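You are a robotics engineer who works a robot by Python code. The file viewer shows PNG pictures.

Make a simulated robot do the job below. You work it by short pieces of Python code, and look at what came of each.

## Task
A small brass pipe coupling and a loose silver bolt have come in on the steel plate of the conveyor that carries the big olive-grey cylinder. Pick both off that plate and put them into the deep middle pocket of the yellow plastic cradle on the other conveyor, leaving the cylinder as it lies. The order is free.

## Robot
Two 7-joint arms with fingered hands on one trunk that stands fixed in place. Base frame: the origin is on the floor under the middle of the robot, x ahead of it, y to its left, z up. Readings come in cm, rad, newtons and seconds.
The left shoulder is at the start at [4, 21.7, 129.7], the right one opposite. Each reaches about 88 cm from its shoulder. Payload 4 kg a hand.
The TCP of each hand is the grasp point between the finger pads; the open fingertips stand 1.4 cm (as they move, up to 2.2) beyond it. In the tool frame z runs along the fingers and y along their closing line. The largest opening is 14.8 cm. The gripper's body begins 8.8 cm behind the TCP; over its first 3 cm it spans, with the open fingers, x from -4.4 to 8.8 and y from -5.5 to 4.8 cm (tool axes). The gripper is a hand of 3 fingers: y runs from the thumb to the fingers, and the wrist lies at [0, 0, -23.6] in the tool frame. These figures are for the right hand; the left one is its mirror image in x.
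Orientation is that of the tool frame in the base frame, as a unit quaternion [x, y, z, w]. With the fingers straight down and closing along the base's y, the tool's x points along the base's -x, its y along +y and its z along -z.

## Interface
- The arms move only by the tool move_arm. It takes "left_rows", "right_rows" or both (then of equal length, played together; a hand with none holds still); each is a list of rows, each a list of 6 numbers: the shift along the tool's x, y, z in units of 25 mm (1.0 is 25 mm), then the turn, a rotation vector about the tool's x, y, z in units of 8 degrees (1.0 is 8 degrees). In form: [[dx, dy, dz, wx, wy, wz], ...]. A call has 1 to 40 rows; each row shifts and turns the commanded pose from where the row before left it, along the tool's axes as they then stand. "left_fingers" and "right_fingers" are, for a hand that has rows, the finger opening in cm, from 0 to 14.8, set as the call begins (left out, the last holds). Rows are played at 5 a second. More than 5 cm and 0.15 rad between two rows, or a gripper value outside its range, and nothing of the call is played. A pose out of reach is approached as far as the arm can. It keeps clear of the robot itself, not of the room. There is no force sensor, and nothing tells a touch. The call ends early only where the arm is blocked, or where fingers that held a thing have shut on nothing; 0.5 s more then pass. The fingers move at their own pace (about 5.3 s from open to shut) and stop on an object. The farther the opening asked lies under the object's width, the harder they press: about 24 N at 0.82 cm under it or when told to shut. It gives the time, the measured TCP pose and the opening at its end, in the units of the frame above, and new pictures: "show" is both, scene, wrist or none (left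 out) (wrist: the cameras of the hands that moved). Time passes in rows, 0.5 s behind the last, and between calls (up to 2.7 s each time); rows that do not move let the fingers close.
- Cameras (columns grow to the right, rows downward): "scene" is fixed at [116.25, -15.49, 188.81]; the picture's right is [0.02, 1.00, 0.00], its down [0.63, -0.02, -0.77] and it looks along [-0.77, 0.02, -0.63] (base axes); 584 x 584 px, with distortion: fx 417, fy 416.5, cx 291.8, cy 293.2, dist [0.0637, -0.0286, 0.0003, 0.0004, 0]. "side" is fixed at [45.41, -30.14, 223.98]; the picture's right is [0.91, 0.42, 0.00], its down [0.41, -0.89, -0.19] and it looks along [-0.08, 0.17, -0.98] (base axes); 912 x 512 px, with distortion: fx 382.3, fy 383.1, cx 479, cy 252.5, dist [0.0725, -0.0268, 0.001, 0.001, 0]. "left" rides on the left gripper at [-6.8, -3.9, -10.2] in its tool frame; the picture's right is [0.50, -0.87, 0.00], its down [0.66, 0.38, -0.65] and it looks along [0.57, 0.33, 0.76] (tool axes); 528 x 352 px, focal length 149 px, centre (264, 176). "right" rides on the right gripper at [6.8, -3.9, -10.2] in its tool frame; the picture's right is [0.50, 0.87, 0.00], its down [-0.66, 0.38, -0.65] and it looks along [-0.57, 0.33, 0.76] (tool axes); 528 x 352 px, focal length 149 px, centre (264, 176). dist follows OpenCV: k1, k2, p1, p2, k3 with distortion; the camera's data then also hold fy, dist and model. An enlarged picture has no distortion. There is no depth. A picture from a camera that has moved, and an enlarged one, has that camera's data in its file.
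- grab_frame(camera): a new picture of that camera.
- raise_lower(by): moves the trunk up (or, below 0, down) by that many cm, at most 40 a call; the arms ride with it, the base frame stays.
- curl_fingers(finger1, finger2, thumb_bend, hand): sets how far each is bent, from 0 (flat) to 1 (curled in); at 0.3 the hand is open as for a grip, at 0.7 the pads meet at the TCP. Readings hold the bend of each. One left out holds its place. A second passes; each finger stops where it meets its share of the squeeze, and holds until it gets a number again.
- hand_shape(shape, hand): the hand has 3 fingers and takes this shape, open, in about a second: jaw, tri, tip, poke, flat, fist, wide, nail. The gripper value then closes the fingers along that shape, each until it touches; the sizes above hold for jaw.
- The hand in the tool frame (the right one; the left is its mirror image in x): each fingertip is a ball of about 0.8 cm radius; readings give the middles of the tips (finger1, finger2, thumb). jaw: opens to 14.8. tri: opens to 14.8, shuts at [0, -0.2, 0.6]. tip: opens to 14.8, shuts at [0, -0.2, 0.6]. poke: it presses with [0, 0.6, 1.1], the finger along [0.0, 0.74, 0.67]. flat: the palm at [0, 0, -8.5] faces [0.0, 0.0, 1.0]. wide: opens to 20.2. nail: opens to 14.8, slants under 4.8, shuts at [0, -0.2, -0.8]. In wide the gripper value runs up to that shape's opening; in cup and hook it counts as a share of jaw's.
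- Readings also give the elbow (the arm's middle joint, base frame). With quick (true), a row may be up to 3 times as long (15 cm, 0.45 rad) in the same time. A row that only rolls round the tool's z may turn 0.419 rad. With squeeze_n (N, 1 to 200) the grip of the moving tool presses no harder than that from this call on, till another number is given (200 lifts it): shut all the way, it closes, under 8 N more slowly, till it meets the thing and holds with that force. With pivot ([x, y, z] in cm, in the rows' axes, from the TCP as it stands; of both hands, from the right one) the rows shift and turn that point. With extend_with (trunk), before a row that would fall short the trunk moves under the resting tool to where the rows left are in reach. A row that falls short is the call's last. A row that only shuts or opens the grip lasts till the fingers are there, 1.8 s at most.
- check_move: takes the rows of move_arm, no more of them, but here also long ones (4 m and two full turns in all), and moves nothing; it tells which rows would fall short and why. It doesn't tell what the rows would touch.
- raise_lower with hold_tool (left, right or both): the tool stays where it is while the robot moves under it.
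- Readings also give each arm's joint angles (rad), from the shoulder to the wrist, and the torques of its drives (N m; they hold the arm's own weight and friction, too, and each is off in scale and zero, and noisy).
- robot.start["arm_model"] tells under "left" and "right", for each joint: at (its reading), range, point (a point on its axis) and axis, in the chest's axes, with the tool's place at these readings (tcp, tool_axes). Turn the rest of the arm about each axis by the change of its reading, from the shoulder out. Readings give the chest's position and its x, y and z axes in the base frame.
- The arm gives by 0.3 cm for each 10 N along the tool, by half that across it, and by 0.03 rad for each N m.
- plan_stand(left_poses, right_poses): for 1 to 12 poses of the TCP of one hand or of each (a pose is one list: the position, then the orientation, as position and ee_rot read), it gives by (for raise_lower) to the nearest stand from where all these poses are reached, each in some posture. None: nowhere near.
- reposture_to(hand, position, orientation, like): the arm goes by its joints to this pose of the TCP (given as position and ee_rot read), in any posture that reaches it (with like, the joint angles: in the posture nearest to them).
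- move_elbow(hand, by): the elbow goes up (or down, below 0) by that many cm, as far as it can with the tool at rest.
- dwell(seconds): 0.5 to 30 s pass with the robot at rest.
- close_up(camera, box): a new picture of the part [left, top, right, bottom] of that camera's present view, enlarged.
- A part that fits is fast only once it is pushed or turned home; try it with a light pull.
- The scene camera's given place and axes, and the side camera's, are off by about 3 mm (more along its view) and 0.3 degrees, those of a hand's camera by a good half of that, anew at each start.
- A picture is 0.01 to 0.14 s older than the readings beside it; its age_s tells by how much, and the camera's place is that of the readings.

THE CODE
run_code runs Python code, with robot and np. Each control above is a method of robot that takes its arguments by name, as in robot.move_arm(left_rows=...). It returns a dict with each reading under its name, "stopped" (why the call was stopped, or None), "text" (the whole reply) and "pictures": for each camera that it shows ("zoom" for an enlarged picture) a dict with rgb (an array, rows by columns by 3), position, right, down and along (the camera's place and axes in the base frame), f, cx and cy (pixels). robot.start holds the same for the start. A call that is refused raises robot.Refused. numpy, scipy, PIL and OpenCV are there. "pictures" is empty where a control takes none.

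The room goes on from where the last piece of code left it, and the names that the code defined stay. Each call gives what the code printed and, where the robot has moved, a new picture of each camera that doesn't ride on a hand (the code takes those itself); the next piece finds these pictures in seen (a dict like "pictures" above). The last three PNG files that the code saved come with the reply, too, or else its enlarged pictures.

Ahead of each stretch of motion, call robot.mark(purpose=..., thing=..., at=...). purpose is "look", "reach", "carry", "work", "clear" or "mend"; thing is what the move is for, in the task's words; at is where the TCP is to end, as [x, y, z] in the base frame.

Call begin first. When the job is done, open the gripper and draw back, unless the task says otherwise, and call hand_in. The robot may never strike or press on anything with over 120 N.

Request:
begin()

```text
The code runs in /workdir/runs/start0.
time_s: 0.0
left_position: [31.34, -2.85, 146.66]
left_ee_rot: [0.0, 1.0, 0.001, -0.001]
left_finger_gap: 14.79
left_shape: jaw
left_bend: [0.3, 0.3, 0.3]
left_fingertips: [[-7.05, 4.11, 0.57], [7.1, 4.06, 0.54], [0.04, -8.16, 0.58]]
left_joint angles: [2.553, 0.108, -1.564, 1.337, -1.499, 2.36, -1.07]
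left_joint torques: [13.81, 3.63, 2.44, -5.58, -0.1, -0.2, 0.18]
left_elbow: [24.15, 22.82, 160.25]
right_position: [26.65, -27.67, 141.32]
right_ee_rot: [0.001, 1.0, 0.001, 0.001]
right_finger_gap: 14.8
right_shape: jaw
right_bend: [0.3, 0.3, 0.3]
right_fingertips: [[7.11, 4.16, 0.68], [-7.12, 4.23, 0.63], [0.01, -8.26, 0.63]]
right_joint angles: [0.026, 2.396, 0.695, 1.934, -1.285, 2.149, 1.588]
right_joint torques: [4.95, 7.78, 3.55, -4.59, -0.06, 0.02, 0.09]
right_elbow: [5.76, -45.37, 157.8]
trunk travel left (down, up): [-46.6, 3.9]
chest position: [0.26, -0.16, 129.62]
chest axes: [[1.0, 0.0004, -0.0028], [-0.0004, 1.0, 0.0014], [0.0028, -0.0014, 1.0]]
at 0 s; pictures: scene, side
```

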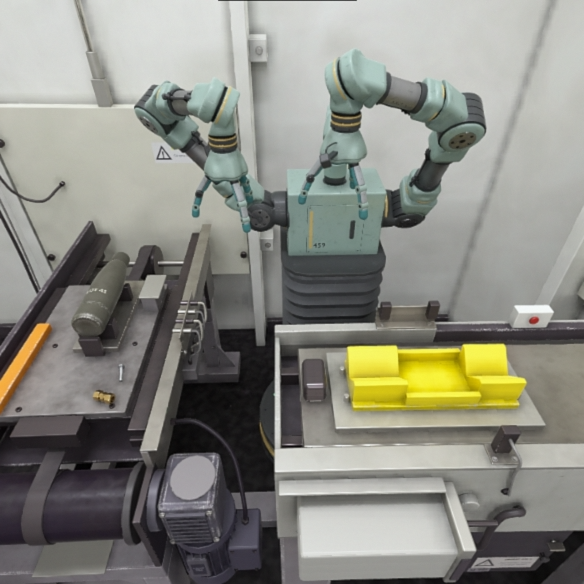

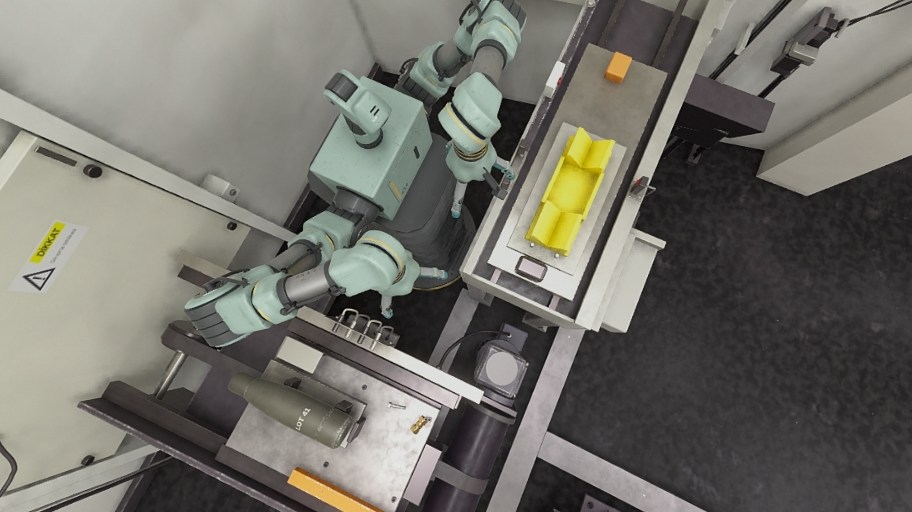

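```python
from PIL import Image
import json
print(robot.start.keys())
print(robot.start['arm_model'])
for k,p in robot.start['pictures'].items():
    print(k,{a:b for a,b in p.items() if a!='rgb'})
def save(p,name):
    Image.fromarray(np.asarray(p['rgb']).astype('uint8')).save(name)
def cu(cam,box,name=None):
    r=robot.close_up(camera=cam,box=box)
    p=r['pictures']['zoom']
    print({a:b for a,b in p.items() if a!='rgb'},p['rgb'].shape)
    if name: save(p,name)
    return p
z1=cu('scene',[70,345,150,425],'z1.png')
z2=cu('side',[370,380,450,460],'z2.png')
```

```text
dict_keys(['stopped', 'text', 'time_s', 'left_position', 'left_ee_rot', 'left_finger_gap', 'left_shape', 'left_bend', 'left_fingertips', 'left_joint angles', 'left_joint torques', 'left_elbow', 'right_position', 'right_ee_rot', 'right_finger_gap', 'right_shape', 'right_bend', 'right_fingertips', 'right_joint angles', 'right_joint torques', 'right_elbow', 'trunk travel left (down, up)', 'chest position', 'chest axes', 'pictures', 'arm_model'])
{'left': {'at': [2.55411, 0.10804, -1.56329, 1.3371, -1.49889, 2.36021, -1.07041], 'range': [[-1.15192, 2.96706], [-0.40143, 2.56563], [-2.56563, 2.56563], [0.03491, 2.51327], [-2.86234, 2.86234], [-2.86234, 2.86234], [-3.00197, 3.00197]], 'point': [[3.64, 14.82, 0.07], [3.64, 21.84, 0.06], [9.66, 23.03, 9.14], [23.85, 22.83, 30.62], [27.0, 15.47, 35.51], [30.38, -2.32, 40.89], [30.41, -2.33, 35.39]], 'axis': [[0.0, -1.0, 0.0014], [-0.8339, 0.0008, 0.5519], [-0.5487, -0.109, -0.8289], [0.8343, -0.0082, -0.5512], [-0.1789, 0.9418, -0.2847], [0.4128, 0.7609, 0.5007], [-0.0046, 0.0019, 1.0]], 'slides': [False, False, False, False, False, False, False], 'tcp': [30.49, -2.36, 17.32], 'tool_axes': [[-1.0, -0.0004, -0.0046], [-0.0004, 1.0, -0.0018], [0.0046, -0.0019, -1.0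]]}, 'right': {'at': [0.02635, 2.39616, 0.69482, 1.93452, -1.28439, 2.1492, 1.5879], 'range': [[-1.15192, 2.96706], [-0.40143, 2.56563], [-2.56563, 2.56563], [0.03491, 2.51327], [-2.86234, 2.86234], [-2.86234, 2.86234], [-3.00197, 3.00197]], 'point': [[3.64, -14.46, 0.11], [3.64, -21.47, 0.12], [3.41, -28.9, 8.18], [5.13, -44.79, 28.35], [12.22, -40.14, 32.37], [25.69, -27.27, 35.47], [25.73, -27.27, 29.97]], 'axis': [[0.0, -1.0, 0.0014], [-0.9996, 0.0, -0.0292], [-0.0214, -0.6773, 0.7354], [-0.6552, 0.5651, 0.5013], [0.7134, 0.6812, 0.1644], [-0.01, 0.8655, -0.5008], [0.0071, -0.0006, -1.0]], 'slides': [False, False, False, False, False, False, False], 'tcp': [25.86, -27.28, 11.91], 'tool_axes': [[-1.0, 0.0015, -0.0072], [0.0015, 1.0, -0.0006], [0.0071, -0.0006, -1.0]]}}
scene {'position': array([116.25, -15.49, 188.81]), 'right': array([0.0245, 0.9997, 0.    ]), 'down': array([ 0.6347, -0.0156, -0.7726]), 'along': array([-0.7724,  0.019 , -0.6349]), 'f': 417.0, 'cx': 291.8, 'cy': 293.2, 'fy': 416.5, 'dist': array([ 0.0637, -0.0286,  0.0003,  0.0004,  0.    ]), 'model': 'radial', 'age_s': 0.099}
right {'position': array([ 19.82, -31.61, 151.39]), 'right': array([-0.5006,  0.8657,  0.0012]), 'down': array([0.6543, 0.3775, 0.6553]), 'along': array([ 0.5668,  0.3288, -0.7553]), 'f': 148.8, 'cx': 264.0, 'cy': 176.0, 'age_s': 0.107}
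left {'position': array([ 38.25,  -6.85, 156.9 ]), 'right': array([-4.999e-01, -8.661e-01, -2.000e-04]), 'down': array([-0.655 ,  0.3779,  0.6543]), 'along': array([-0.5666,  0.3272, -0.7562]), 'f': 148.8, 'cx': 264.0, 'cy': 176.0, 'age_s': 0.086}
side {'position': array([ 45.41, -30.14, 223.98]), 'right': array([0.9094, 0.4159, 0.    ]), 'down': array([ 0.4083, -0.893 , -0.1892]), 'along': array([-0.0787,  0.1721, -0.9819]), 'f': 382.3, 'cx': 479.0, 'cy': 252.5, 'fy': 383.1, 'dist': array([ 0.0725, -0.0268,  0.001 ,  0.001 ,  0.    ]), 'model': 'radial', 'age_s': 0.079}
{'position': array([116.25, -15.49, 188.81]), 'right': array([0.0245, 0.9997, 0.    ]), 'down': array([ 0.6347, -0.0156, -0.7726]), 'along': array([-0.7724,  0.019 , -0.6349]), 'f': 3070.7, 'cx': 1612.2, 'cy': -375.9, 'age_s': 0.099} (584, 584, 3)
{'position': array([ 45.41, -30.14, 223.98]), 'right': array([0.9094, 0.4159, 0.    ]), 'down': array([ 0.4083, -0.893 , -0.1892]), 'along': array([-0.0787,  0.1721, -0.9819]), 'f': 2537.1, 'cx': 908.0, 'cy': -833.4, 'age_s': 0.079} (514, 912, 3)
at 0 s; pictures: z1.png, z2.png
```

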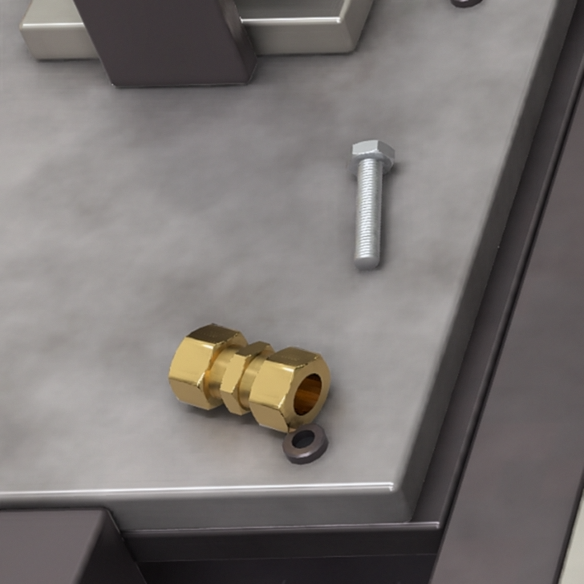

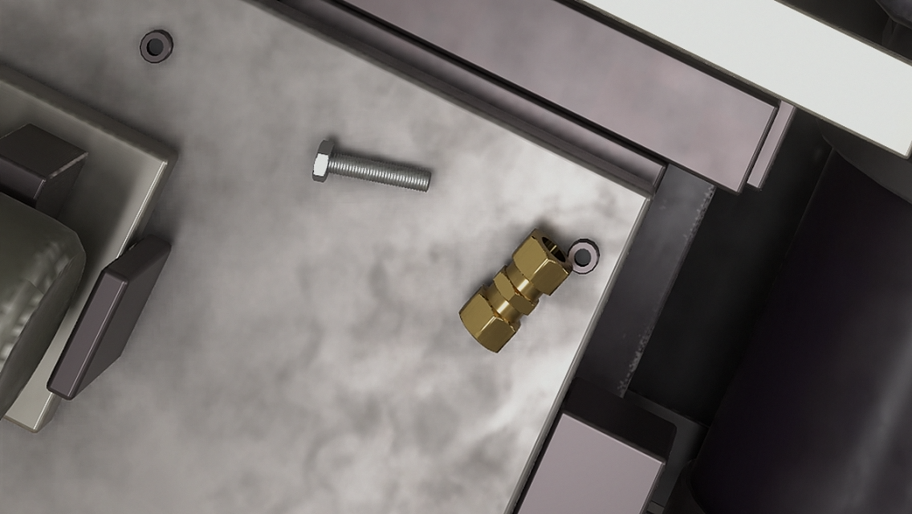

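```python
import cv2
def ray(p,u,v):
    fx=p['f'];fy=p.get('fy',fx)
    if 'dist' in p:
        K=np.array([[fx,0,p['cx']],[0,fy,p['cy']],[0,0,1]])
        x,y=cv2.undistortPoints(np.array([[[u,v]]],float),K,np.array(p['dist']))[0,0]
    else:
        x=(u-p['cx'])/fx;y=(v-p['cy'])/fy
    d=x*np.array(p['right'])+y*np.array(p['down'])+np.array(p['along'])
    return np.array(p['position'],float),d/np.linalg.norm(d)
def tri(*obs):
    A=np.zeros((3,3));b=np.zeros(3);R=[]
    for p,u,v in obs:
        o,d=ray(p,u,v);M=np.eye(3)-np.outer(d,d);A+=M;b+=M@o;R.append((o,M))
    x=np.linalg.solve(A,b)
    return x.round(2),[round(float(np.linalg.norm(M@(x-o))),2) for o,M in R]
def onz(p,u,v,z):
    o,d=ray(p,u,v);return (o+d*(z-o[2])/d[2]).round(2)
def proj(p,X):
    d=np.array(X,float)-p['position']
    x,y,z=d@p['right'],d@p['down'],d@p['along']
    x/=z;y/=z
    if 'dist' in p:
        k1,k2,p1,p2,k3=p['dist'];r2=x*x+y*y
        s=1+k1*r2+k2*r2*r2
        x,y=x*s+2*p1*x*y+p2*(r2+2*x*x),y*s+p1*(r2+2*y*y)+2*p2*x*y
    return np.array([p['cx']+p['f']*x,p['cy']+p.get('fy',p['f'])*y])
print('screw',tri((z1,304,439),(z2,583,257)))
print('corner',tri((z1,397,487),(z2,647,198)))
print('bolt tip',tri((z1,367,262),(z2,430,181)))
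print('bolt head',tri((z1,373,154),(z2,324,161)))
print('coup end',tri((z1,309,393),(z2,553,245)))
print('coup mid',tri((z1,247,377),(z2,515,291)))
z3=cu('scene',[330,300,540,440],'z3.png')
z4=cu('side',[490,110,660,280],'z4.png')
z5=cu('side',[240,300,520,510],'z5.png')
```

```text
screw (array([ 43.  , -64.15,  88.73]), [0.31, 0.31])
corner (array([ 44.67, -60.41,  87.85]), [0.23, 0.23])
bolt tip (array([ 34.41, -64.13,  88.8 ]), [0.34, 0.34])
bolt head (array([ 29.18, -65.28,  89.42]), [0.28, 0.28])
coup end (array([ 41.43, -64.14,  89.53]), [0.38, 0.38])
coup mid (array([ 40.65, -66.81,  89.58]), [0.34, 0.34])
{'position': array([116.25, -15.49, 188.81]), 'right': array([0.0245, 0.9997, 0.    ]), 'down': array([ 0.6347, -0.0156, -0.7726]), 'along': array([-0.7724,  0.019 , -0.6349]), 'f': 1184.3, 'cx': -107.7, 'cy': 75.5, 'age_s': 0.099} (584, 584, 3)
{'position': array([ 45.41, -30.14, 223.98]), 'right': array([0.9094, 0.4159, 0.    ]), 'down': array([ 0.4083, -0.893 , -0.1892]), 'along': array([-0.0787,  0.1721, -0.9819]), 'f': 1166.6, 'cx': 167.7, 'cy': 430.1, 'age_s': 0.079} (514, 912, 3)
{'position': array([ 45.41, -30.14, 223.98]), 'right': array([0.9094, 0.4159, 0.    ]), 'down': array([ 0.4083, -0.893 , -0.1892]), 'along': array([-0.0787,  0.1721, -0.9819]), 'f': 964.9, 'cx': 699.2, 'cy': -116.7, 'age_s': 0.079} (514, 912, 3)
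at 0 s; pictures: z3.png, z4.png, z5.png
```

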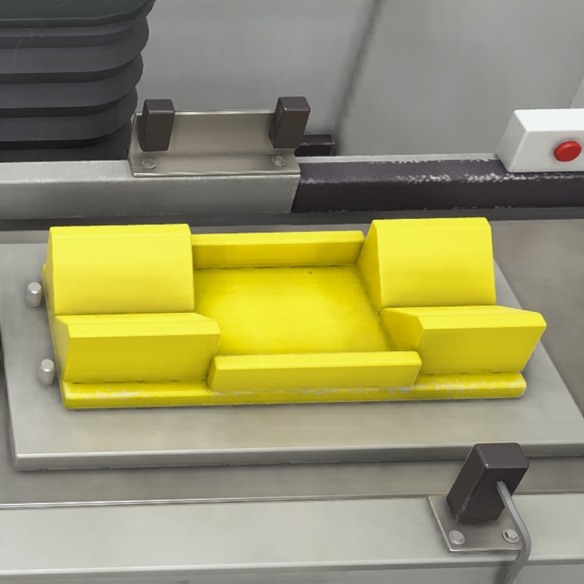

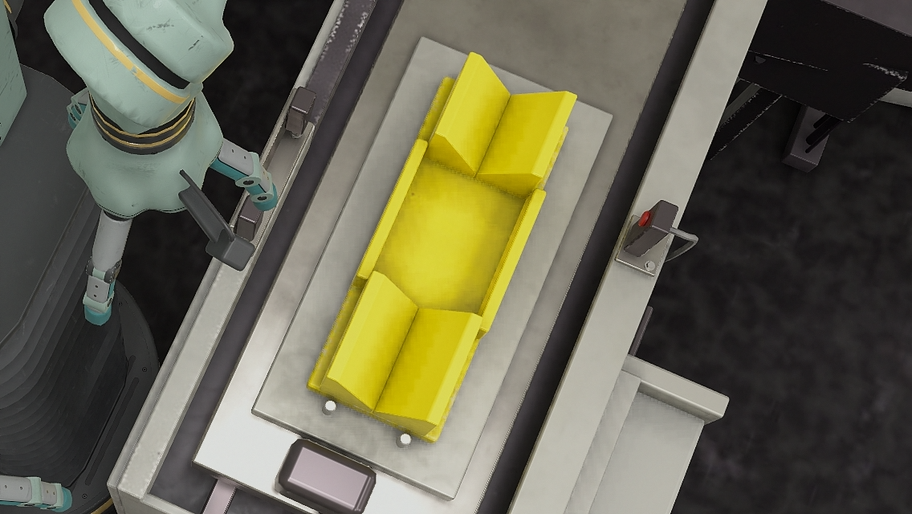

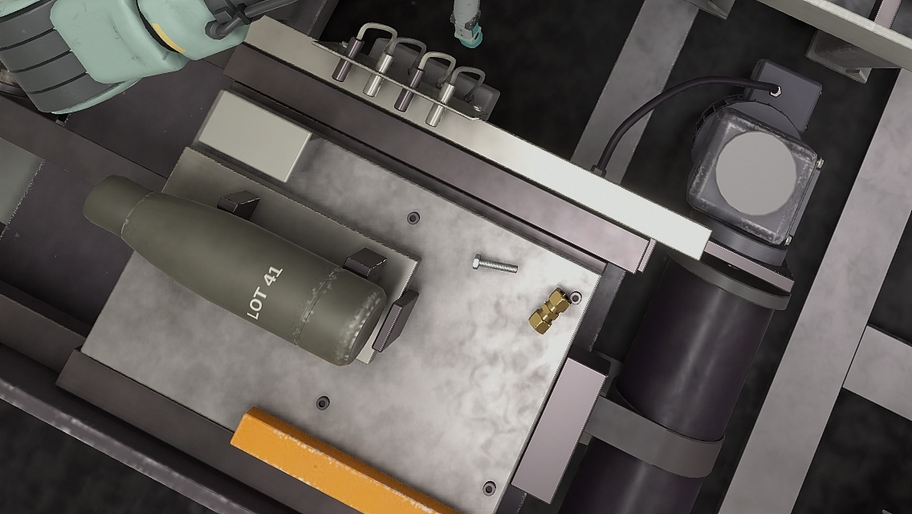

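```python
print('near wall left top outer',tri((z3,214,369),(z4,490,331)))
print('near wall right top outer',tri((z3,421,364),(z4,546,192)))
print('far wall right top',tri((z3,362,232),(z4,418,140)))
print('far wall left top',tri((z3,192,235),(z4,358,275)))
print('V near-left inner corner',tri((z3,219,333),(z4,481,316)))
print('V near-left outer corner',tri((z3,69,336),(z4,437,427)))
print('V far-left inner corner',tri((z3,189,225),(z4,374,271)))
print('V near-right outer corner',tri((z3,546,324),(z4,576,94)))
print('V far-right outer corner',tri((z3,487,218),(z4,471,52)))
print('floor dot',tri((z3,310,273),(z4,413,193)))
print('V bottom right inner',tri((z3,381,308),(z4,476,176)))
print('pins',tri((z3,34,288),(z4,329,406)),tri((z3,46,365),(z4,405,439)))
print('plate corner',tri((z3,15,457),(z4,452,498)))
z6=cu('scene',[0,230,230,460],'z6.png')
for k in ['left','right']: save(robot.start['pictures'][k],k+'0.png')
```

```text
near wall left top outer (array([ 61.1 ,  10.81, 114.03]), [0.34, 0.34])
near wall right top outer (array([ 60.91,  26.78, 113.82]), [0.19, 0.19])
far wall right top (array([ 47.16,  26.69, 113.84]), [0.11, 0.11])
far wall left top (array([ 47.18,  11.57, 113.7 ]), [0.35, 0.35])
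V near-left inner corner (array([ 59.45,  11.1 , 116.24]), [0.24, 0.24])
V near-left outer corner (array([ 59.67,  -0.6 , 116.46]), [0.09, 0.09])
V far-left inner corner (array([ 48.38,  11.07, 116.41]), [0.12, 0.12])
V near-right outer corner (array([ 59.5 ,  36.18, 116.61]), [0.21, 0.21])
V far-right outer corner (array([ 48.36,  36.17, 116.59]), [0.12, 0.12])
floor dot (array([ 48.95,  22.49, 110.78]), [0.26, 0.26])
V bottom right inner (array([ 54.05,  26.4 , 112.13]), [0.11, 0.11])
pins (array([ 49.9 ,  -1.57, 110.59]), [0.18, 0.18]) (array([ 58.02,  -1.57, 110.76]), [0.19, 0.19])
plate corner (array([ 64.81,  -4.59, 108.49]), [0.21, 0.21])
{'position': array([116.25, -15.49, 188.81]), 'right': array([0.0245, 0.9997, 0.    ]), 'down': array([ 0.6347, -0.0156, -0.7726]), 'along': array([-0.7724,  0.019 , -0.6349]), 'f': 1066.7, 'cx': 733.2, 'cy': 161.2, 'age_s': 0.099} (584, 584, 3)
at 0 s; pictures: z6.png, left0.png, right0.png
```

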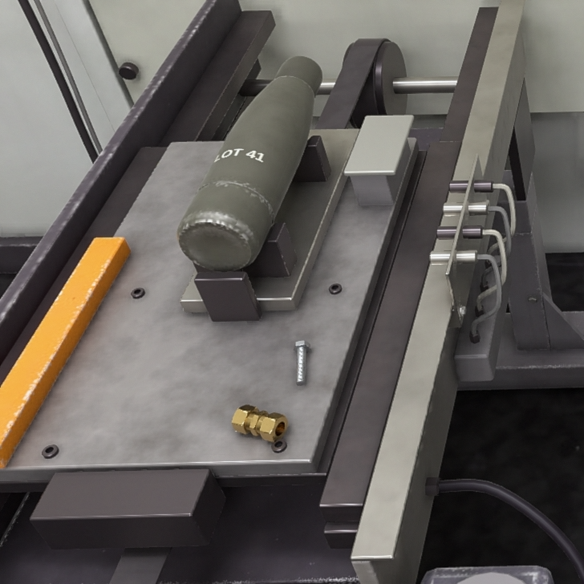

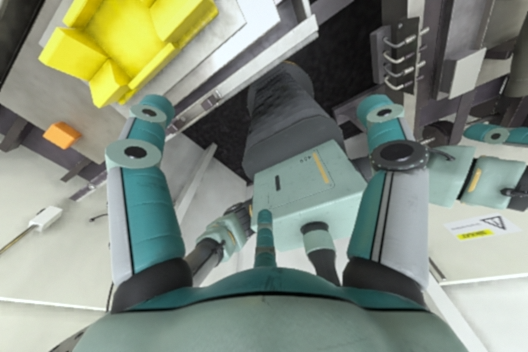

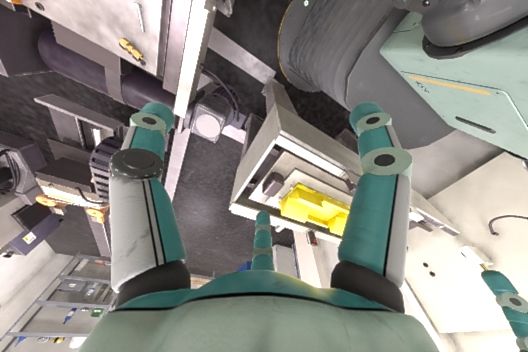

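```python
print('rail end inner top',tri((z6,353,558),(z5,700,258)))
print('rail end outer top',tri((z6,394,559),(z5,712,231)))
print('dark rail end',tri((z6,321,505),(z5,634,272)))
print('stop block top',tri((z6,194,519),(z5,607,376)),tri((z6,211,471),(z5,569,358)))
print('cyl backstop top',tri((z6,243,279),(z5,408,304)),tri((z6,195,279),(z5,383,351)))
print('screws',tri((z6,335,288),(z5,413,217)),tri((z6,138,292),(z5,323,403)),tri((z6,50,450),(z5,489,488)))
print('sensor',tri((z6,432,258),(z5,431,124)))
print('grey blk',tri((z6,396,174),(z5,311,133)))
a1=cu('scene',[85,378,125,418],'a1.png')
a2=cu('side',[400,404,440,444],'a2.png')
a3=cu('right',[95,0,165,70],'a3.png')
```

```text
rail end inner top (array([ 55.97, -53.09,  86.91]), [0.31, 0.31])
rail end outer top (array([ 55.98, -49.14,  86.5 ]), [0.13, 0.13])
dark rail end (array([ 48.69, -58.7 ,  85.46]), [0.32, 0.32])
stop block top (array([ 50.92, -71.47,  86.71]), [0.15, 0.15]) (array([ 45.39, -71.39,  87.37]), [0.16, 0.16])
cyl backstop top (array([ 24.54, -71.76,  96.29]), [0.5, 0.5]) (array([ 24.21, -77.81,  96.08]), [0.37, 0.37])
screws (array([ 18.71, -64.21,  88.47]), [0.43, 0.43]) (array([ 18.85, -89.42,  88.48]), [0.38, 0.38]) (array([ 42.97, -89.4 ,  88.5 ]), [0.38, 0.38])
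sensor (array([ 15.75, -52.  ,  90.68]), [0.33, 0.33])
grey blk (array([  2.81, -58.87,  94.25]), [0.25, 0.25])
{'position': array([116.25, -15.49, 188.81]), 'right': array([0.0245, 0.9997, 0.    ]), 'down': array([ 0.6347, -0.0156, -0.7726]), 'along': array([-0.7724,  0.019 , -0.6349]), 'f': 6135.4, 'cx': 3001.6, 'cy': -1229.5, 'age_s': 0.099} (584, 584, 3)
{'position': array([ 45.41, -30.14, 223.98]), 'right': array([0.9094, 0.4159, 0.    ]), 'down': array([ 0.4083, -0.893 , -0.1892]), 'along': array([-0.0787,  0.1721, -0.9819]), 'f': 5084.8, 'cx': 1230.5, 'cy': -1983.3, 'age_s': 0.079} (514, 912, 3)
{'position': array([ 19.82, -31.61, 151.39]), 'right': array([-0.5006,  0.8657,  0.0012]), 'down': array([0.6543, 0.3775, 0.6553]), 'along': array([ 0.5668,  0.3288, -0.7553]), 'f': 748.0, 'cx': 937.8, 'cy': 885.0, 'age_s': 0.107} (352, 528, 3)
at 0 s; pictures: a1.png, a2.png, a3.png
```

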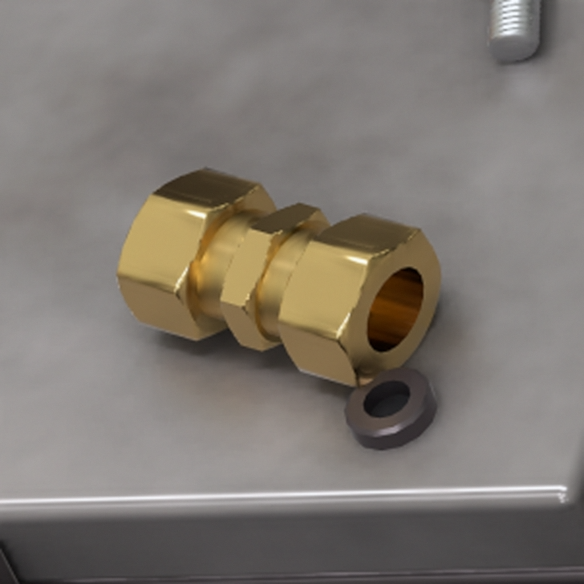

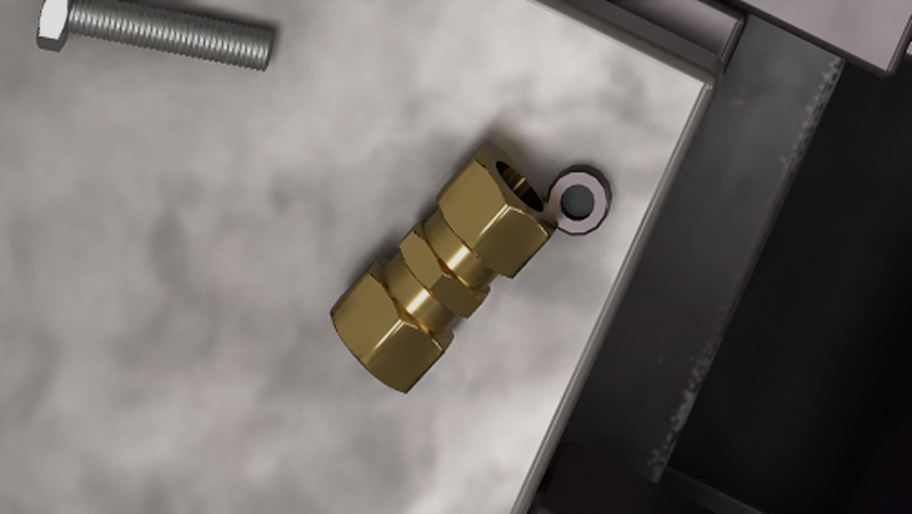

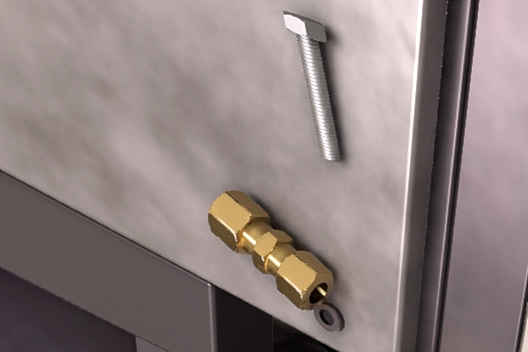

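```python
print('screw',tri((a1,388,399),(a2,578,202),(a3,326,317)), tri((a1,388,399),(a3,326,317)), tri((a2,578,202),(a3,326,317)))
print('coup end',tri((a1,396,309),(a2,520,186),(a3,319,293)))
print('bolt tip',tri((z1,367,262),(z2,430,181),(a3,333,158)))
print('bolt head',tri((z1,373,154),(z2,324,161),(a3,305,27)))
for z in (89.3,):
    print('side: corners',[onz(a2,u,v,z) for u,v in [(331,316),(407,393),(481,149),(556,228)]])
    print('side: mid', onz(a2,443,271,z))
    print('scene: mid', onz(a1,277,277,z))
    print('right: mid', onz(a3,273,250,z))
for z in (88.6,):
    print([onz(z2,u,v,z) for u,v in [(430,181),(432,171),(428,191),(324,161),(314,160),(326,141),(321,182)]])
    print([onz(a3,u,v,z) for u,v in [(333,158),(305,27)]])
    print([onz(z1,u,v,z) for u,v in [(367,262),(373,154)]])
```

```text
screw (array([ 43.26, -64.08,  89.47]), [0.28, 0.55, 0.4]) (array([ 43.49, -64.32,  89.42]), [0.18, 0.18]) (array([ 42.84, -63.33,  91.39]), [0.16, 0.16])
coup end (array([ 41.8 , -64.12,  90.29]), [0.27, 0.53, 0.36])
bolt tip (array([ 34.64, -64.11,  89.34]), [0.26, 0.52, 0.34])
bolt head (array([ 29.45, -65.25,  90.02]), [0.23, 0.48, 0.37])
side: corners [array([ 38.48, -68.66,  89.3 ]), array([ 40.98, -69.47,  89.3 ]), array([ 40.14, -63.6 ,  89.3 ]), array([ 42.65, -64.49,  89.3 ])]
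side: mid [ 40.54 -66.56  89.3 ]
scene: mid [ 40.53 -67.23  89.3 ]
right: mid [ 41.4  -67.61  89.3 ]
[array([ 34.3 , -63.85,  88.6 ]), array([ 34.18, -63.38,  88.6 ]), array([ 34.42, -64.31,  88.6 ]), array([ 29.  , -65.22,  88.6 ]), array([ 28.52, -65.39,  88.6 ]), array([ 28.66, -64.32,  88.6 ]), array([ 29.32, -66.18,  88.6 ])]
[array([ 34.95, -64.87,  88.6 ]), array([ 29.8 , -66.44,  88.6 ])]
[array([ 34.3 , -64.58,  88.6 ]), array([ 28.49, -65.99,  88.6 ])]
at 0 s; pictures: none, as the robot has not moved
```

```python
from scipy.spatial.transform import Rotation as Rot, Slerp
R0=np.array([[-1,0,0],[0,1,0],[0,0,-1.]])
def Rz(d): return Rot.from_euler('z',d,degrees=True).as_matrix()
def Rdown(yaw): return Rz(yaw)@R0
def quat(R): return Rot.from_matrix(R).as_quat().tolist()
def pose(p,R): return list(map(float,p))+quat(R)
AM=robot.start['arm_model']
def fk(side,q,rd):
    m=AM[side];Rr=np.eye(3);t=np.zeros(3);pts=[]
    for i in range(7):
        a=np.array(m['axis'][i]);a=a/np.linalg.norm(a);p=np.array(m['point'][i])
        pts.append(Rr@p+t)
        Ri=Rot.from_rotvec(a*(q[i]-m['at'][i])).as_matrix()
        t=Rr@(p-Ri@p)+t;Rr=Rr@Ri
    C=np.array(rd['chest axes']).T;c=np.array(rd['chest position'])
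    return C@(Rr@np.array(m['tcp'])+t)+c, C@Rr@np.array(m['tool_axes']).T, np.array([C@p+c for p in pts])
st=robot.start
print(fk('right',st['right_joint angles'],st))
for nm,ps in dict(bolt=[pose([31.5,-64.7,89],Rdown(14))],coup=[pose([40.6,-66.8,89.5],Rdown(72))],drop=[pose([54,16,112.5],Rdown(72))],drop2=[pose([54,21,112],Rdown(14))],drop3=[pose([52,19,112],Rdown(72))],drop4=[pose([56,19,112],Rdown(72))]).items():
    print(nm,robot.plan_stand(right_poses=ps)['text'])
```

```text
(array([ 26.19102706, -27.45515144, 141.42549715]), array([[-1.00001739e+00,  1.32334845e-03,  4.95448392e-03],
       [ 1.33595569e-03,  1.00000111e+00,  8.65741144e-04],
       [-5.05187913e-03,  8.60538659e-04, -1.00001764e+00]]), array([[  3.906092  , -14.618698  , 129.699564  ],
       [  3.90892407, -21.628712  , 129.69975   ],
       [  3.70731315, -29.07137523, 137.74887381],
       [  5.49690766, -44.99183162, 157.88891499],
       [ 12.5966257 , -40.34750606, 161.89834368],
       [ 26.07157647, -27.47968488, 164.98591256],
       [ 26.09977523, -27.47162304, 159.48581832]]))
bolt by: -10.0
coup by: -10.0
drop by: None
drop2 by: None
drop3 by: None
drop4 by: None
at 0 s; pictures: scene, side
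```

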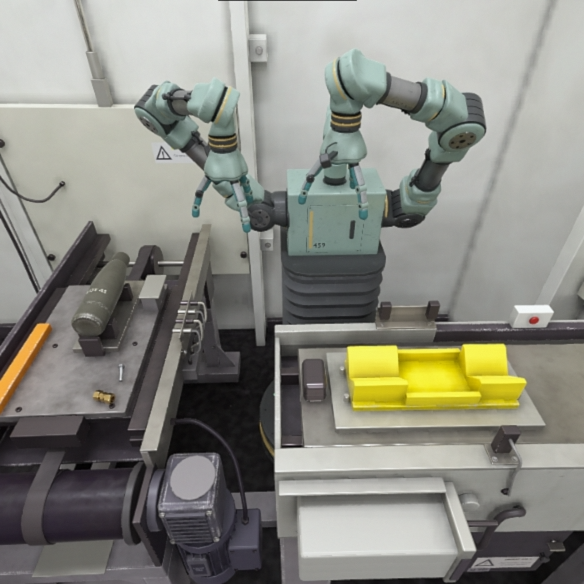

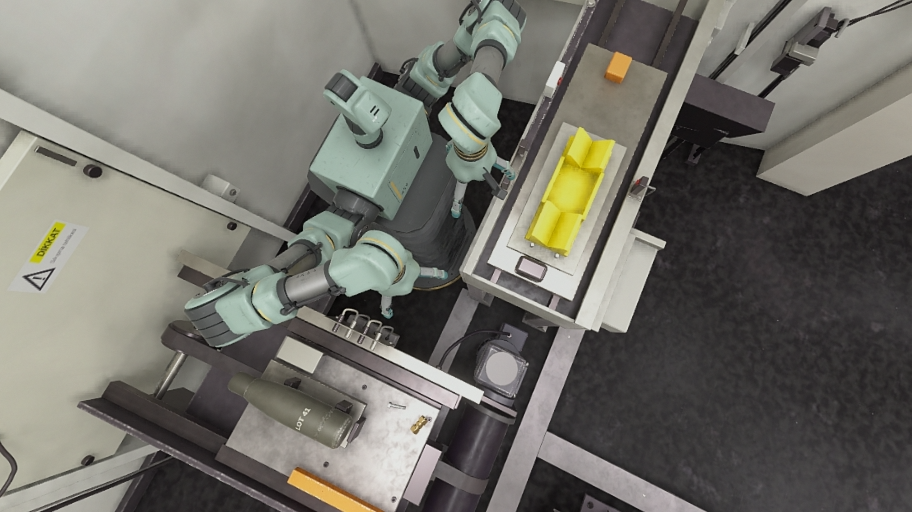

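```python
print('sensor R top',tri((z3,293,103),(z4,303,97)))
print('sensor L top',tri((z3,158,106),(z4,251,215)))
print('near sensor top',tri((z3,501,455),(z4,665,213)))
S0=st['pictures']['scene'];D0=st['pictures']['side']
print('rail corner',tri((S0,276,325),(D0,461,270)))
print('button',tri((S0,533,320),(D0,560,80)))
def Rtilt(yaw,tilt,az):
    # fingers lean toward azimuth az
    ax=np.array([np.sin(np.radians(az)),-np.cos(np.radians(az)),0])
    return Rot.from_rotvec(ax*np.radians(tilt)).as_matrix()@Rdown(yaw)
print(Rtilt(0,20,90)[:,2])
for p in ([53,17,112.5],[53,21,112.5],[55,19,112.5]):
  for tilt in (10,15,20,25,30):
    out=[]
    for az in (45,70,90):
        r=robot.plan_stand(right_poses=[pose(p,Rtilt(az-90,tilt,az))])
        out.append(r['text'])
    print(p,tilt,out)
```

```text
sensor R top (array([ 35.19,  23.49, 118.37]), [0.42, 0.42])
sensor L top (array([ 35.48,  10.69, 118.36]), [0.04, 0.04])
near sensor top (array([ 71.46,  27.28, 117.9 ]), [0.31, 0.31])
rail corner (array([ 33.59, -17.52, 109.76]), [0.26, 0.26])
button (array([ 36.72,  49.85, 113.39]), [0.55, 0.55])
[ 2.09426937e-17  3.42020143e-01 -9.39692621e-01]
[53, 17, 112.5] 10 ['by: 0.0', 'by: 0.0', 'by: 0.0']
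[53, 17, 112.5] 15 ['by: 0.0', 'by: 0.0', 'by: 0.0']
[53, 17, 112.5] 20 ['by: 0.0', 'by: 0.0', 'by: 0.0']
[53, 17, 112.5] 25 ['by: 0.0', 'by: 0.0', 'by: 0.0']
[53, 17, 112.5] 30 ['by: 0.0', 'by: 0.0', 'by: 0.0']
[53, 21, 112.5] 10 ['by: 0.0', 'by: None', 'by: None']
[53, 21, 112.5] 15 ['by: 0.0', 'by: 0.0', 'by: None']
[53, 21, 112.5] 20 ['by: 0.0', 'by: 0.0', 'by: 0.0']
[53, 21, 112.5] 25 ['by: 0.0', 'by: 0.0', 'by: 0.0']
[53, 21, 112.5] 30 ['by: 0.0', 'by: 0.0', 'by: 0.0']
[55, 19, 112.5] 10 ['by: None', 'by: None', 'by: None']
[55, 19, 112.5] 15 ['by: 0.0', 'by: 0.0', 'by: None']
[55, 19, 112.5] 20 ['by: 0.0', 'by: 0.0', 'by: 0.0']
[55, 19, 112.5] 25 ['by: 0.0', 'by: 0.0', 'by: 0.0']
[55, 19, 112.5] 30 ['by: 0.0', 'by: 0.0', 'by: 0.0']
at 0 s; pictures: scene, side
```

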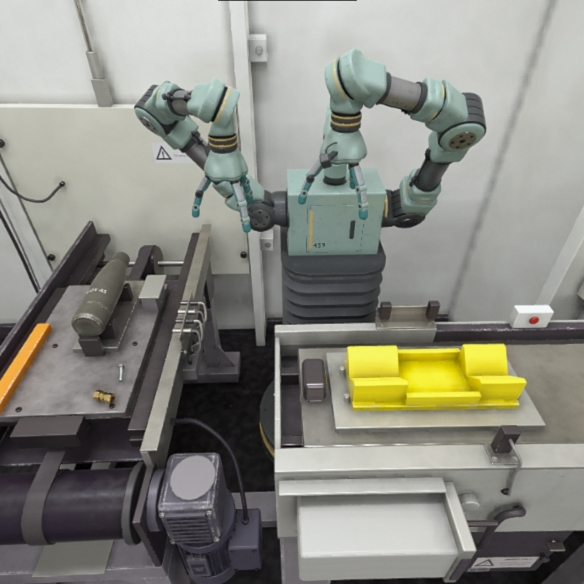

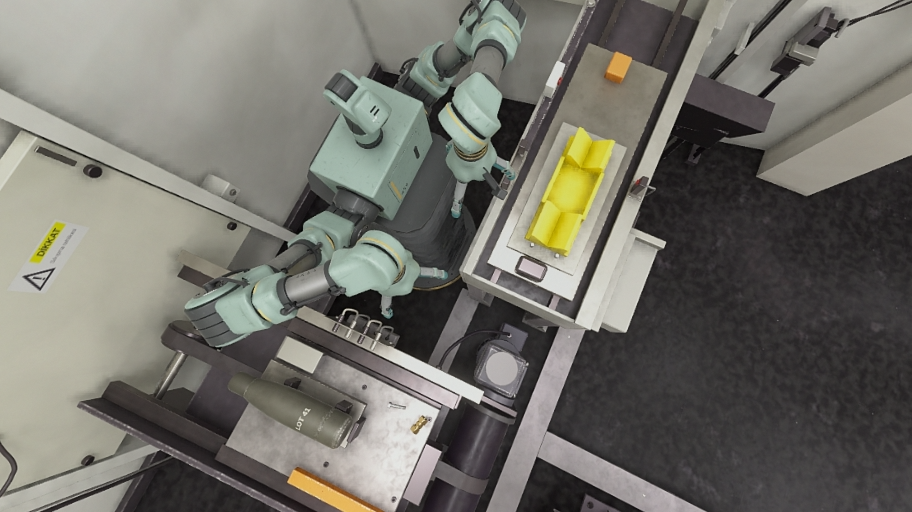

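```python
from scipy.optimize import least_squares
from scipy.interpolate import CubicSpline, PchipInterpolator
def cur(rd,side='right'):
    return np.array(rd[side+'_position'],float),Rot.from_quat(rd[side+'_ee_rot']).as_matrix()
def rows_from(p,R,poses):
    rows=[]
    for p2,R2 in poses:
        p2=np.array(p2,float)
        d=R.T@(p2-p)/2.5;w=Rot.from_matrix(R.T@R2).as_rotvec()/np.radians(8)
        rows.append([float(x) for x in (*d,*w)]);p,R=p2,R2
    return rows
def ik(side,p,R,q0,rd,dz=0):
    rg=np.array(AM[side]['range']);q0=np.clip(q0,rg[:,0]+.02,rg[:,1]-.02)
    def f(q):
        pp,RR,_=fk(side,q,rd)
        return np.r_[pp+[0,0,dz]-p,30*Rot.from_matrix(RR@R.T).as_rotvec(),0.1*(q-q0)]
    s=least_squares(f,q0,bounds=(rg[:,0]+.01,rg[:,1]-.01))
    return s.x,np.linalg.norm(s.fun[:6])
p,R=cur(st)
up=np.array([0,0,10])
W=[(np.array([31.5,-64.7,100])+up,Rdown(14)),(np.array([31.5,-64.7,89])+up,Rdown(14)),(np.array([31.5,-64.7,100])+up,Rdown(14)),
(np.array([48,-40,122])+up,Rtilt(30,10,0)),(np.array([54,-10,125])+up,Rtilt(50,20,20)),(np.array([53,18,123])+up,Rtilt(70,20,45)),(np.array([54,20,112.5])+up,Rtilt(70,20,45))]
r=robot.check_move(right_rows=rows_from(p,R,W));print(r['text']);print(r.keys())
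q=np.array(st['right_joint angles']);pp,RR=p,R
for p2,R2 in W:
    sl=Slerp([0,1],Rot.from_matrix([RR,R2]))
    for t in np.linspace(0,1,9)[1:]:
        q,e=ik('right',pp+(p2-pp)*t,sl(t).as_matrix(),q,st)
    pp,RR=p2,R2
    print(p2-up,q.round(2),round(e,2),(fk('right',q,st)[2][[3,5]]-up).round(1).tolist())
```

```text
every row is in reach
right fingertips at the last pose, as now bent (base frame): [[48.0, 15.4, 119.1], [52.3, 28.2, 123.5], [61.5, 17.3, 123.1]]
dict_keys(['stopped', 'text', 'every row is in reach', 'right fingertips at the last pose, as now bent (base frame)', 'pictures'])
[ 31.5 -64.7 100. ] [ 0.35  1.76 -0.47  1.51 -1.93  1.77  0.63] 0.0 [[4.5, -57.7, 125.9], [31.5, -64.7, 123.6]]
[ 31.5 -64.7  89. ] [ 0.34  1.65 -0.69  1.49 -1.89  1.47  0.77] 0.0 [[5.8, -58.2, 121.4], [31.5, -64.7, 112.6]]
[ 31.5 -64.7 100. ] [ 0.33  1.77 -0.46  1.51 -1.92  1.75  0.64] 0.0 [[4.6, -57.7, 126.1], [31.5, -64.7, 123.6]]
[ 48 -40 122] [-0.42  2.33  0.56  1.53 -1.48  1.72  0.87] 0.0 [[17.0, -47.1, 142.5], [43.9, -40.0, 145.2]]
[ 54 -10 125] [-1.    2.56  1.57  1.66 -1.88  1.83  1.23] 3.49 [[30.9, -39.3, 137.1], [44.3, -16.4, 145.8]]
[ 53  18 123] [-1.1   2.56  1.57  1.94 -1.67  1.15  1.44] 21.64 [[32.6, -39.3, 134.1], [40.4, -12.8, 138.1]]
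[ 54.   20.  112.5] [-1.14  2.56  1.4   2.02 -1.74  0.96  1.56] 23.01 [[33.3, -39.3, 132.6], [41.2, -12.6, 131.3]]
at 0 s; pictures: scene, side
```

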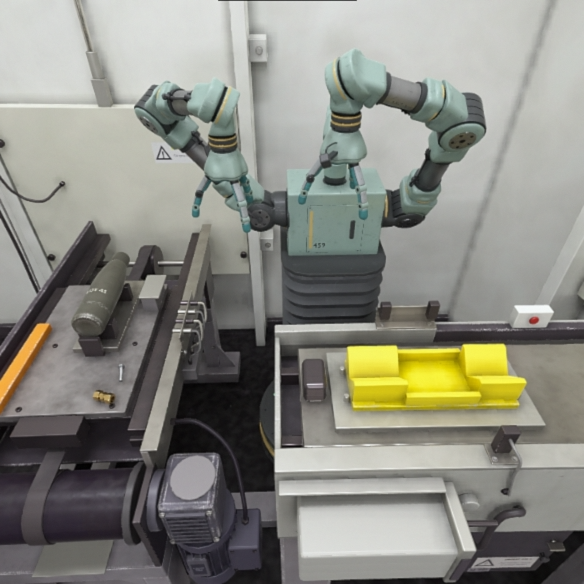

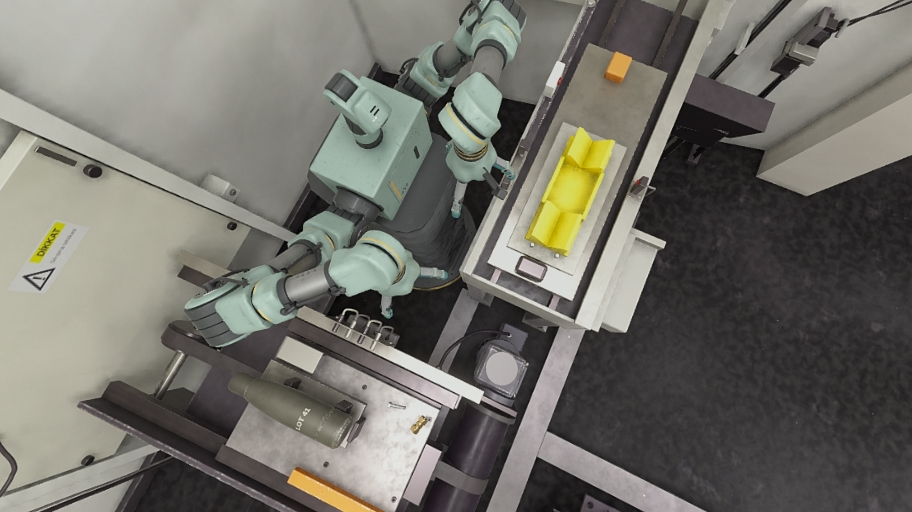

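```python
pl,Rl=cur(st,'left')
for u in (0,4,7):
    up=np.array([0,0,u])
    for nm,P,yw in (('bolt',np.array([31.5,-64.7,0]),14),('coup',np.array([40.6,-66.8,0]),72)):
        W=[(P+[0,0,100]+up,Rdown(yw)),(P+[0,0,88.5]+up,Rdown(yw)),(P+[0,0,100]+up,Rdown(yw)),
        (np.array([48,-40,122])+up,Rtilt(30,10,0)),(np.array([54,-10,125])+up,Rtilt(50,20,20)),(np.array([53,18,123])+up,Rtilt(70,20,45)),(np.array([54,20,112.5])+up,Rtilt(70,20,45))]
        r=robot.check_move(right_rows=rows_from(p,R,W));print(u,nm,r['text'])
print(robot.check_move(left_rows=rows_from(pl,Rl,[([27,25,146.6],Rl)]))['text'])
```

```text
0 bolt every row is in reach
right fingertips at the last pose, as now bent (base frame): [[48.1, 15.3, 109.1], [52.4, 28.1, 113.5], [61.5, 17.3, 113.1]]
0 coup right hand would fall short: row 2, 3, 5, 6, 7 (row 2: joint 1 at its end (1 is at the shoulder); short by 5.7 cm and 0.0 rad; another posture of the arm reaches the last pose; with extend_with the robot looks for a place from which the rows are in reach)
right fingertips at the last pose, as now bent (base frame): [[48.1, 15.4, 109.1], [52.4, 28.2, 113.5], [61.5, 17.3, 113.1]]
4 bolt every row is in reach
right fingertips at the last pose, as now bent (base frame): [[48.1, 15.3, 113.1], [52.4, 28.1, 117.5], [61.5, 17.3, 117.1]]
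4 coup right hand would fall short: row 2, 5, 6, 7 (row 2: joint 1 at its end (1 is at the shoulder); short by 1.6 cm and 0.0 rad; another posture of the arm reaches the last pose; with extend_with the robot looks for a place from which the rows are in reach)
right fingertips at the last pose, as now bent (base frame): [[48.0, 15.4, 113.1], [52.3, 28.2, 117.5], [61.5, 17.3, 117.1]]
7 bolt every row is in reach
right fingertips at the last pose, as now bent (base frame): [[48.1, 15.3, 116.1], [52.4, 28.1, 120.5], [61.5, 17.3, 120.1]]
7 coup right hand would fall short: row 5, 6, 7 (row 5: joint 2 at its end (1 is at the shoulder); short by 4.2 cm and 0.052 rad; another posture of the arm reaches the last pose; with extend_with the robot looks for a place from which the rows are in reach)
right fingertips at the last pose, as now bent (base frame): [[48.1, 15.4, 116.1], [52.3, 28.2, 120.5], [61.5, 17.3, 120.1]]
every row is in reach
left fingertips at the last pose, as now bent (base frame): [[33.9, 29.3, 146.1], [19.7, 29.3, 146.1], [26.8, 17.0, 146.1]]
at 0 s; pictures: scene, side
```

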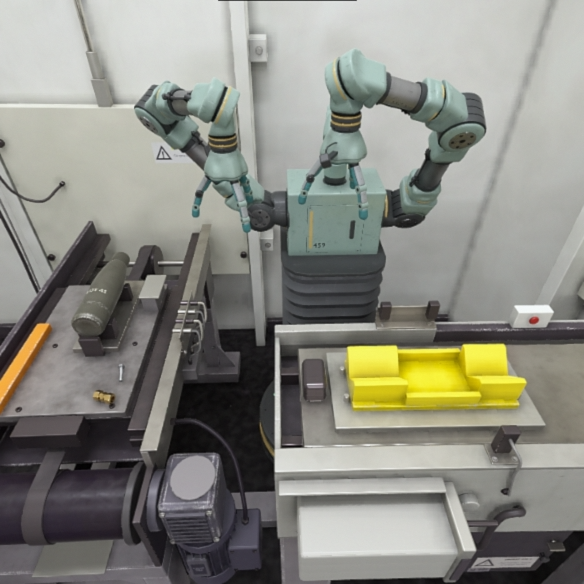

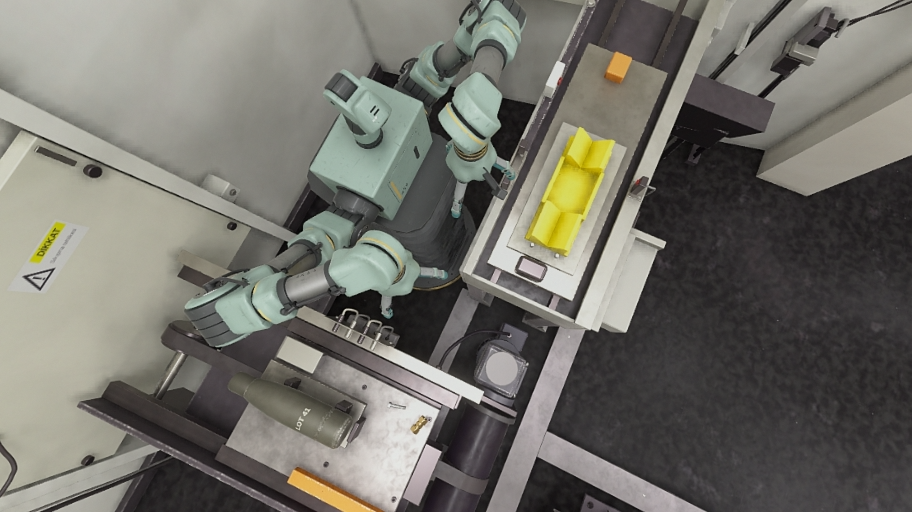

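```python
B=np.array([31.5,-64.7,0]);Cc=np.array([40.6,-66.8,0])
for u in (0,3,5):
    up=np.array([0,0,u])
    mid=[(np.array([46,-38,119])+up,Rtilt(40,8,0)),(np.array([53,-10,123])+up,Rtilt(55,15,25)),(np.array([53,17,121])+up,Rtilt(70,18,45))]
    W=[(B+[0,0,100]+up,Rdown(14)),(B+[0,0,88.5]+up,Rdown(14)),(B+[0,0,95]+up,Rdown(14))]+mid+[(np.array([54,20,112.5])+up,Rtilt(70,18,45))]+mid[::-1]+\
      [(Cc+[0,0,95]+up,Rdown(72)),(Cc+[0,0,89]+up,Rdown(72))]+mid[:2]
    try:
        r=robot.check_move(right_rows=rows_from(p,R,W));print(u,r['text'])
    except robot.Refused as e: print(e)
```

```text
0 every row is in reach
right fingertips at the last pose, as now bent (base frame): [[45.8, -13.2, 120.3], [53.6, -1.7, 123.5], [59.6, -14.6, 123.5]]
3 every row is in reach
right fingertips at the last pose, as now bent (base frame): [[45.8, -13.2, 123.3], [53.6, -1.7, 126.5], [59.6, -14.6, 126.5]]
5 every row is in reach
right fingertips at the last pose, as now bent (base frame): [[45.8, -13.1, 125.3], [53.6, -1.7, 128.5], [59.6, -14.6, 128.5]]
at 0 s; pictures: scene, side
```

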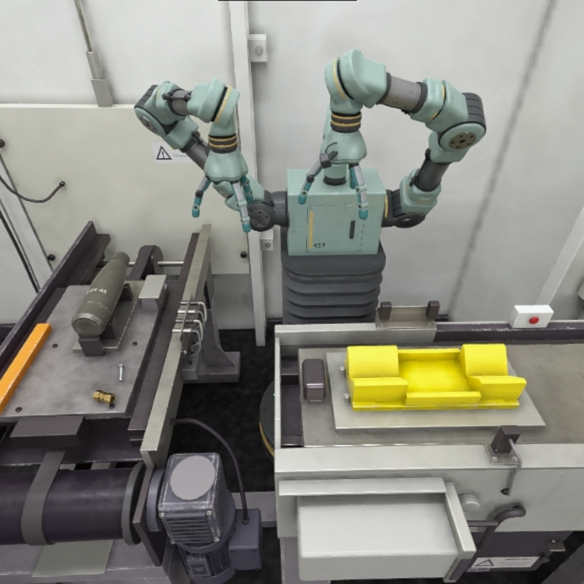

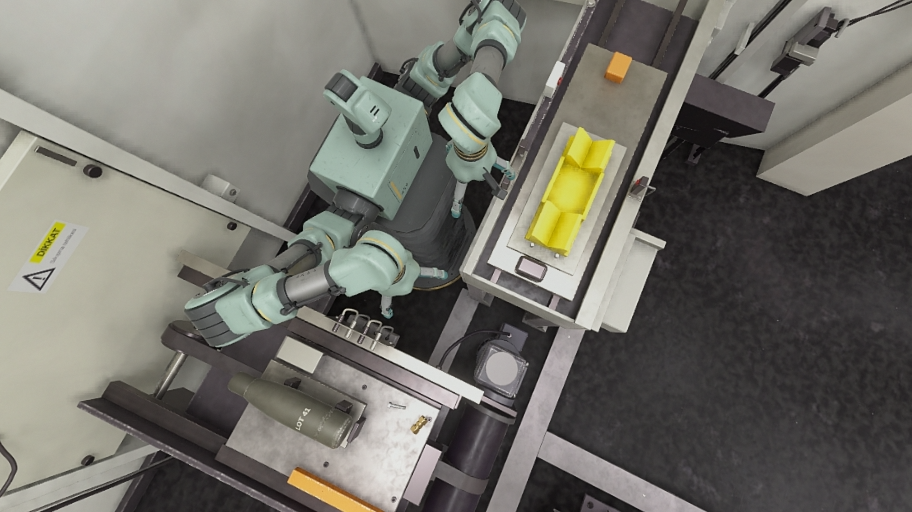

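```python
def Rpar(yaw,lx,ly):
    # lean (deg) of the fingers toward +x (lx) and +y (ly)
    return Rot.from_rotvec(np.radians([ly,-lx,0])).as_matrix()@Rdown(yaw)
def ease(n,a=0.2,b=0.3):
    t=(np.arange(n)+.5)/n
    v=np.minimum(1,np.minimum(t/a if a else 1,(1-t)/b if b else 1))+0.03
    return np.cumsum(v)/v.sum()
def path(W,n,a=0.2,b=0.3):
    W=np.array(W,float)
    s=np.r_[0,np.cumsum(np.linalg.norm(np.diff(W[:,:3],axis=0),axis=1))]
    f=PchipInterpolator(s/s[-1],W)
    return [(x[:3],Rpar(*x[3:])) for x in f(ease(n,a,b))]
def lim(rows):
    r=np.array(rows);return round(np.linalg.norm(r[:,:3],axis=1).max()*2.5,2),round(np.linalg.norm(r[:,3:],axis=1).max()*np.radians(8),3)
P1=path([[*p,0,0,0],[32.5,-52,122,115,0,0],[31.7,-63.5,105,185,0,0],[31.3,-64.7,97,194.5,0,0]],34,.15,.25)
L1=path([[*pl,0,0,0],[31,12,146.66,0,0,0],[28,26,146.66,0,0,0]],34)
rr=rows_from(p,R,P1);lr=rows_from(pl,Rl,L1)
print(lim(rr),lim(lr))
print(robot.check_move(right_rows=rr,left_rows=lr)['text'])
mid=[(np.array([46,-38,119]),Rpar(194,8,0)),(np.array([53,-10,123]),Rpar(194,13,7)),(np.array([53,17,121]),Rpar(194,13,13))]
W=P1+[(B+[0,0,88],Rdown(194.5)),(B+[0,0,95],Rdown(194.5))]+mid+[(np.array([54,20,112]),Rpar(194,13,13))]
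print(robot.check_move(right_rows=rows_from(p,R,W),left_rows=lr+[[0]*6]*6)['text'])
```

```text
(np.float64(2.3), np.float64(0.153)) (np.float64(1.14), np.float64(0.003))
every row is in reach
left fingertips at the last pose, as now bent (base frame): [[34.9, 30.3, 146.1], [20.7, 30.3, 146.1], [27.8, 18.0, 146.1]]
right fingertips at the last pose, as now bent (base frame): [[39.1, -66.8, 96.5], [25.3, -70.4, 96.5], [29.1, -56.7, 96.4]]
every row is in reach
left fingertips at the last pose, as now bent (base frame): [[34.9, 30.3, 146.1], [20.7, 30.3, 146.1], [27.8, 18.0, 146.1]]
right fingertips at the last pose, as now bent (base frame): [[61.7, 17.9, 112.7], [48.3, 14.8, 108.8], [51.8, 28.1, 112.8]]
at 0 s; pictures: scene, side
```

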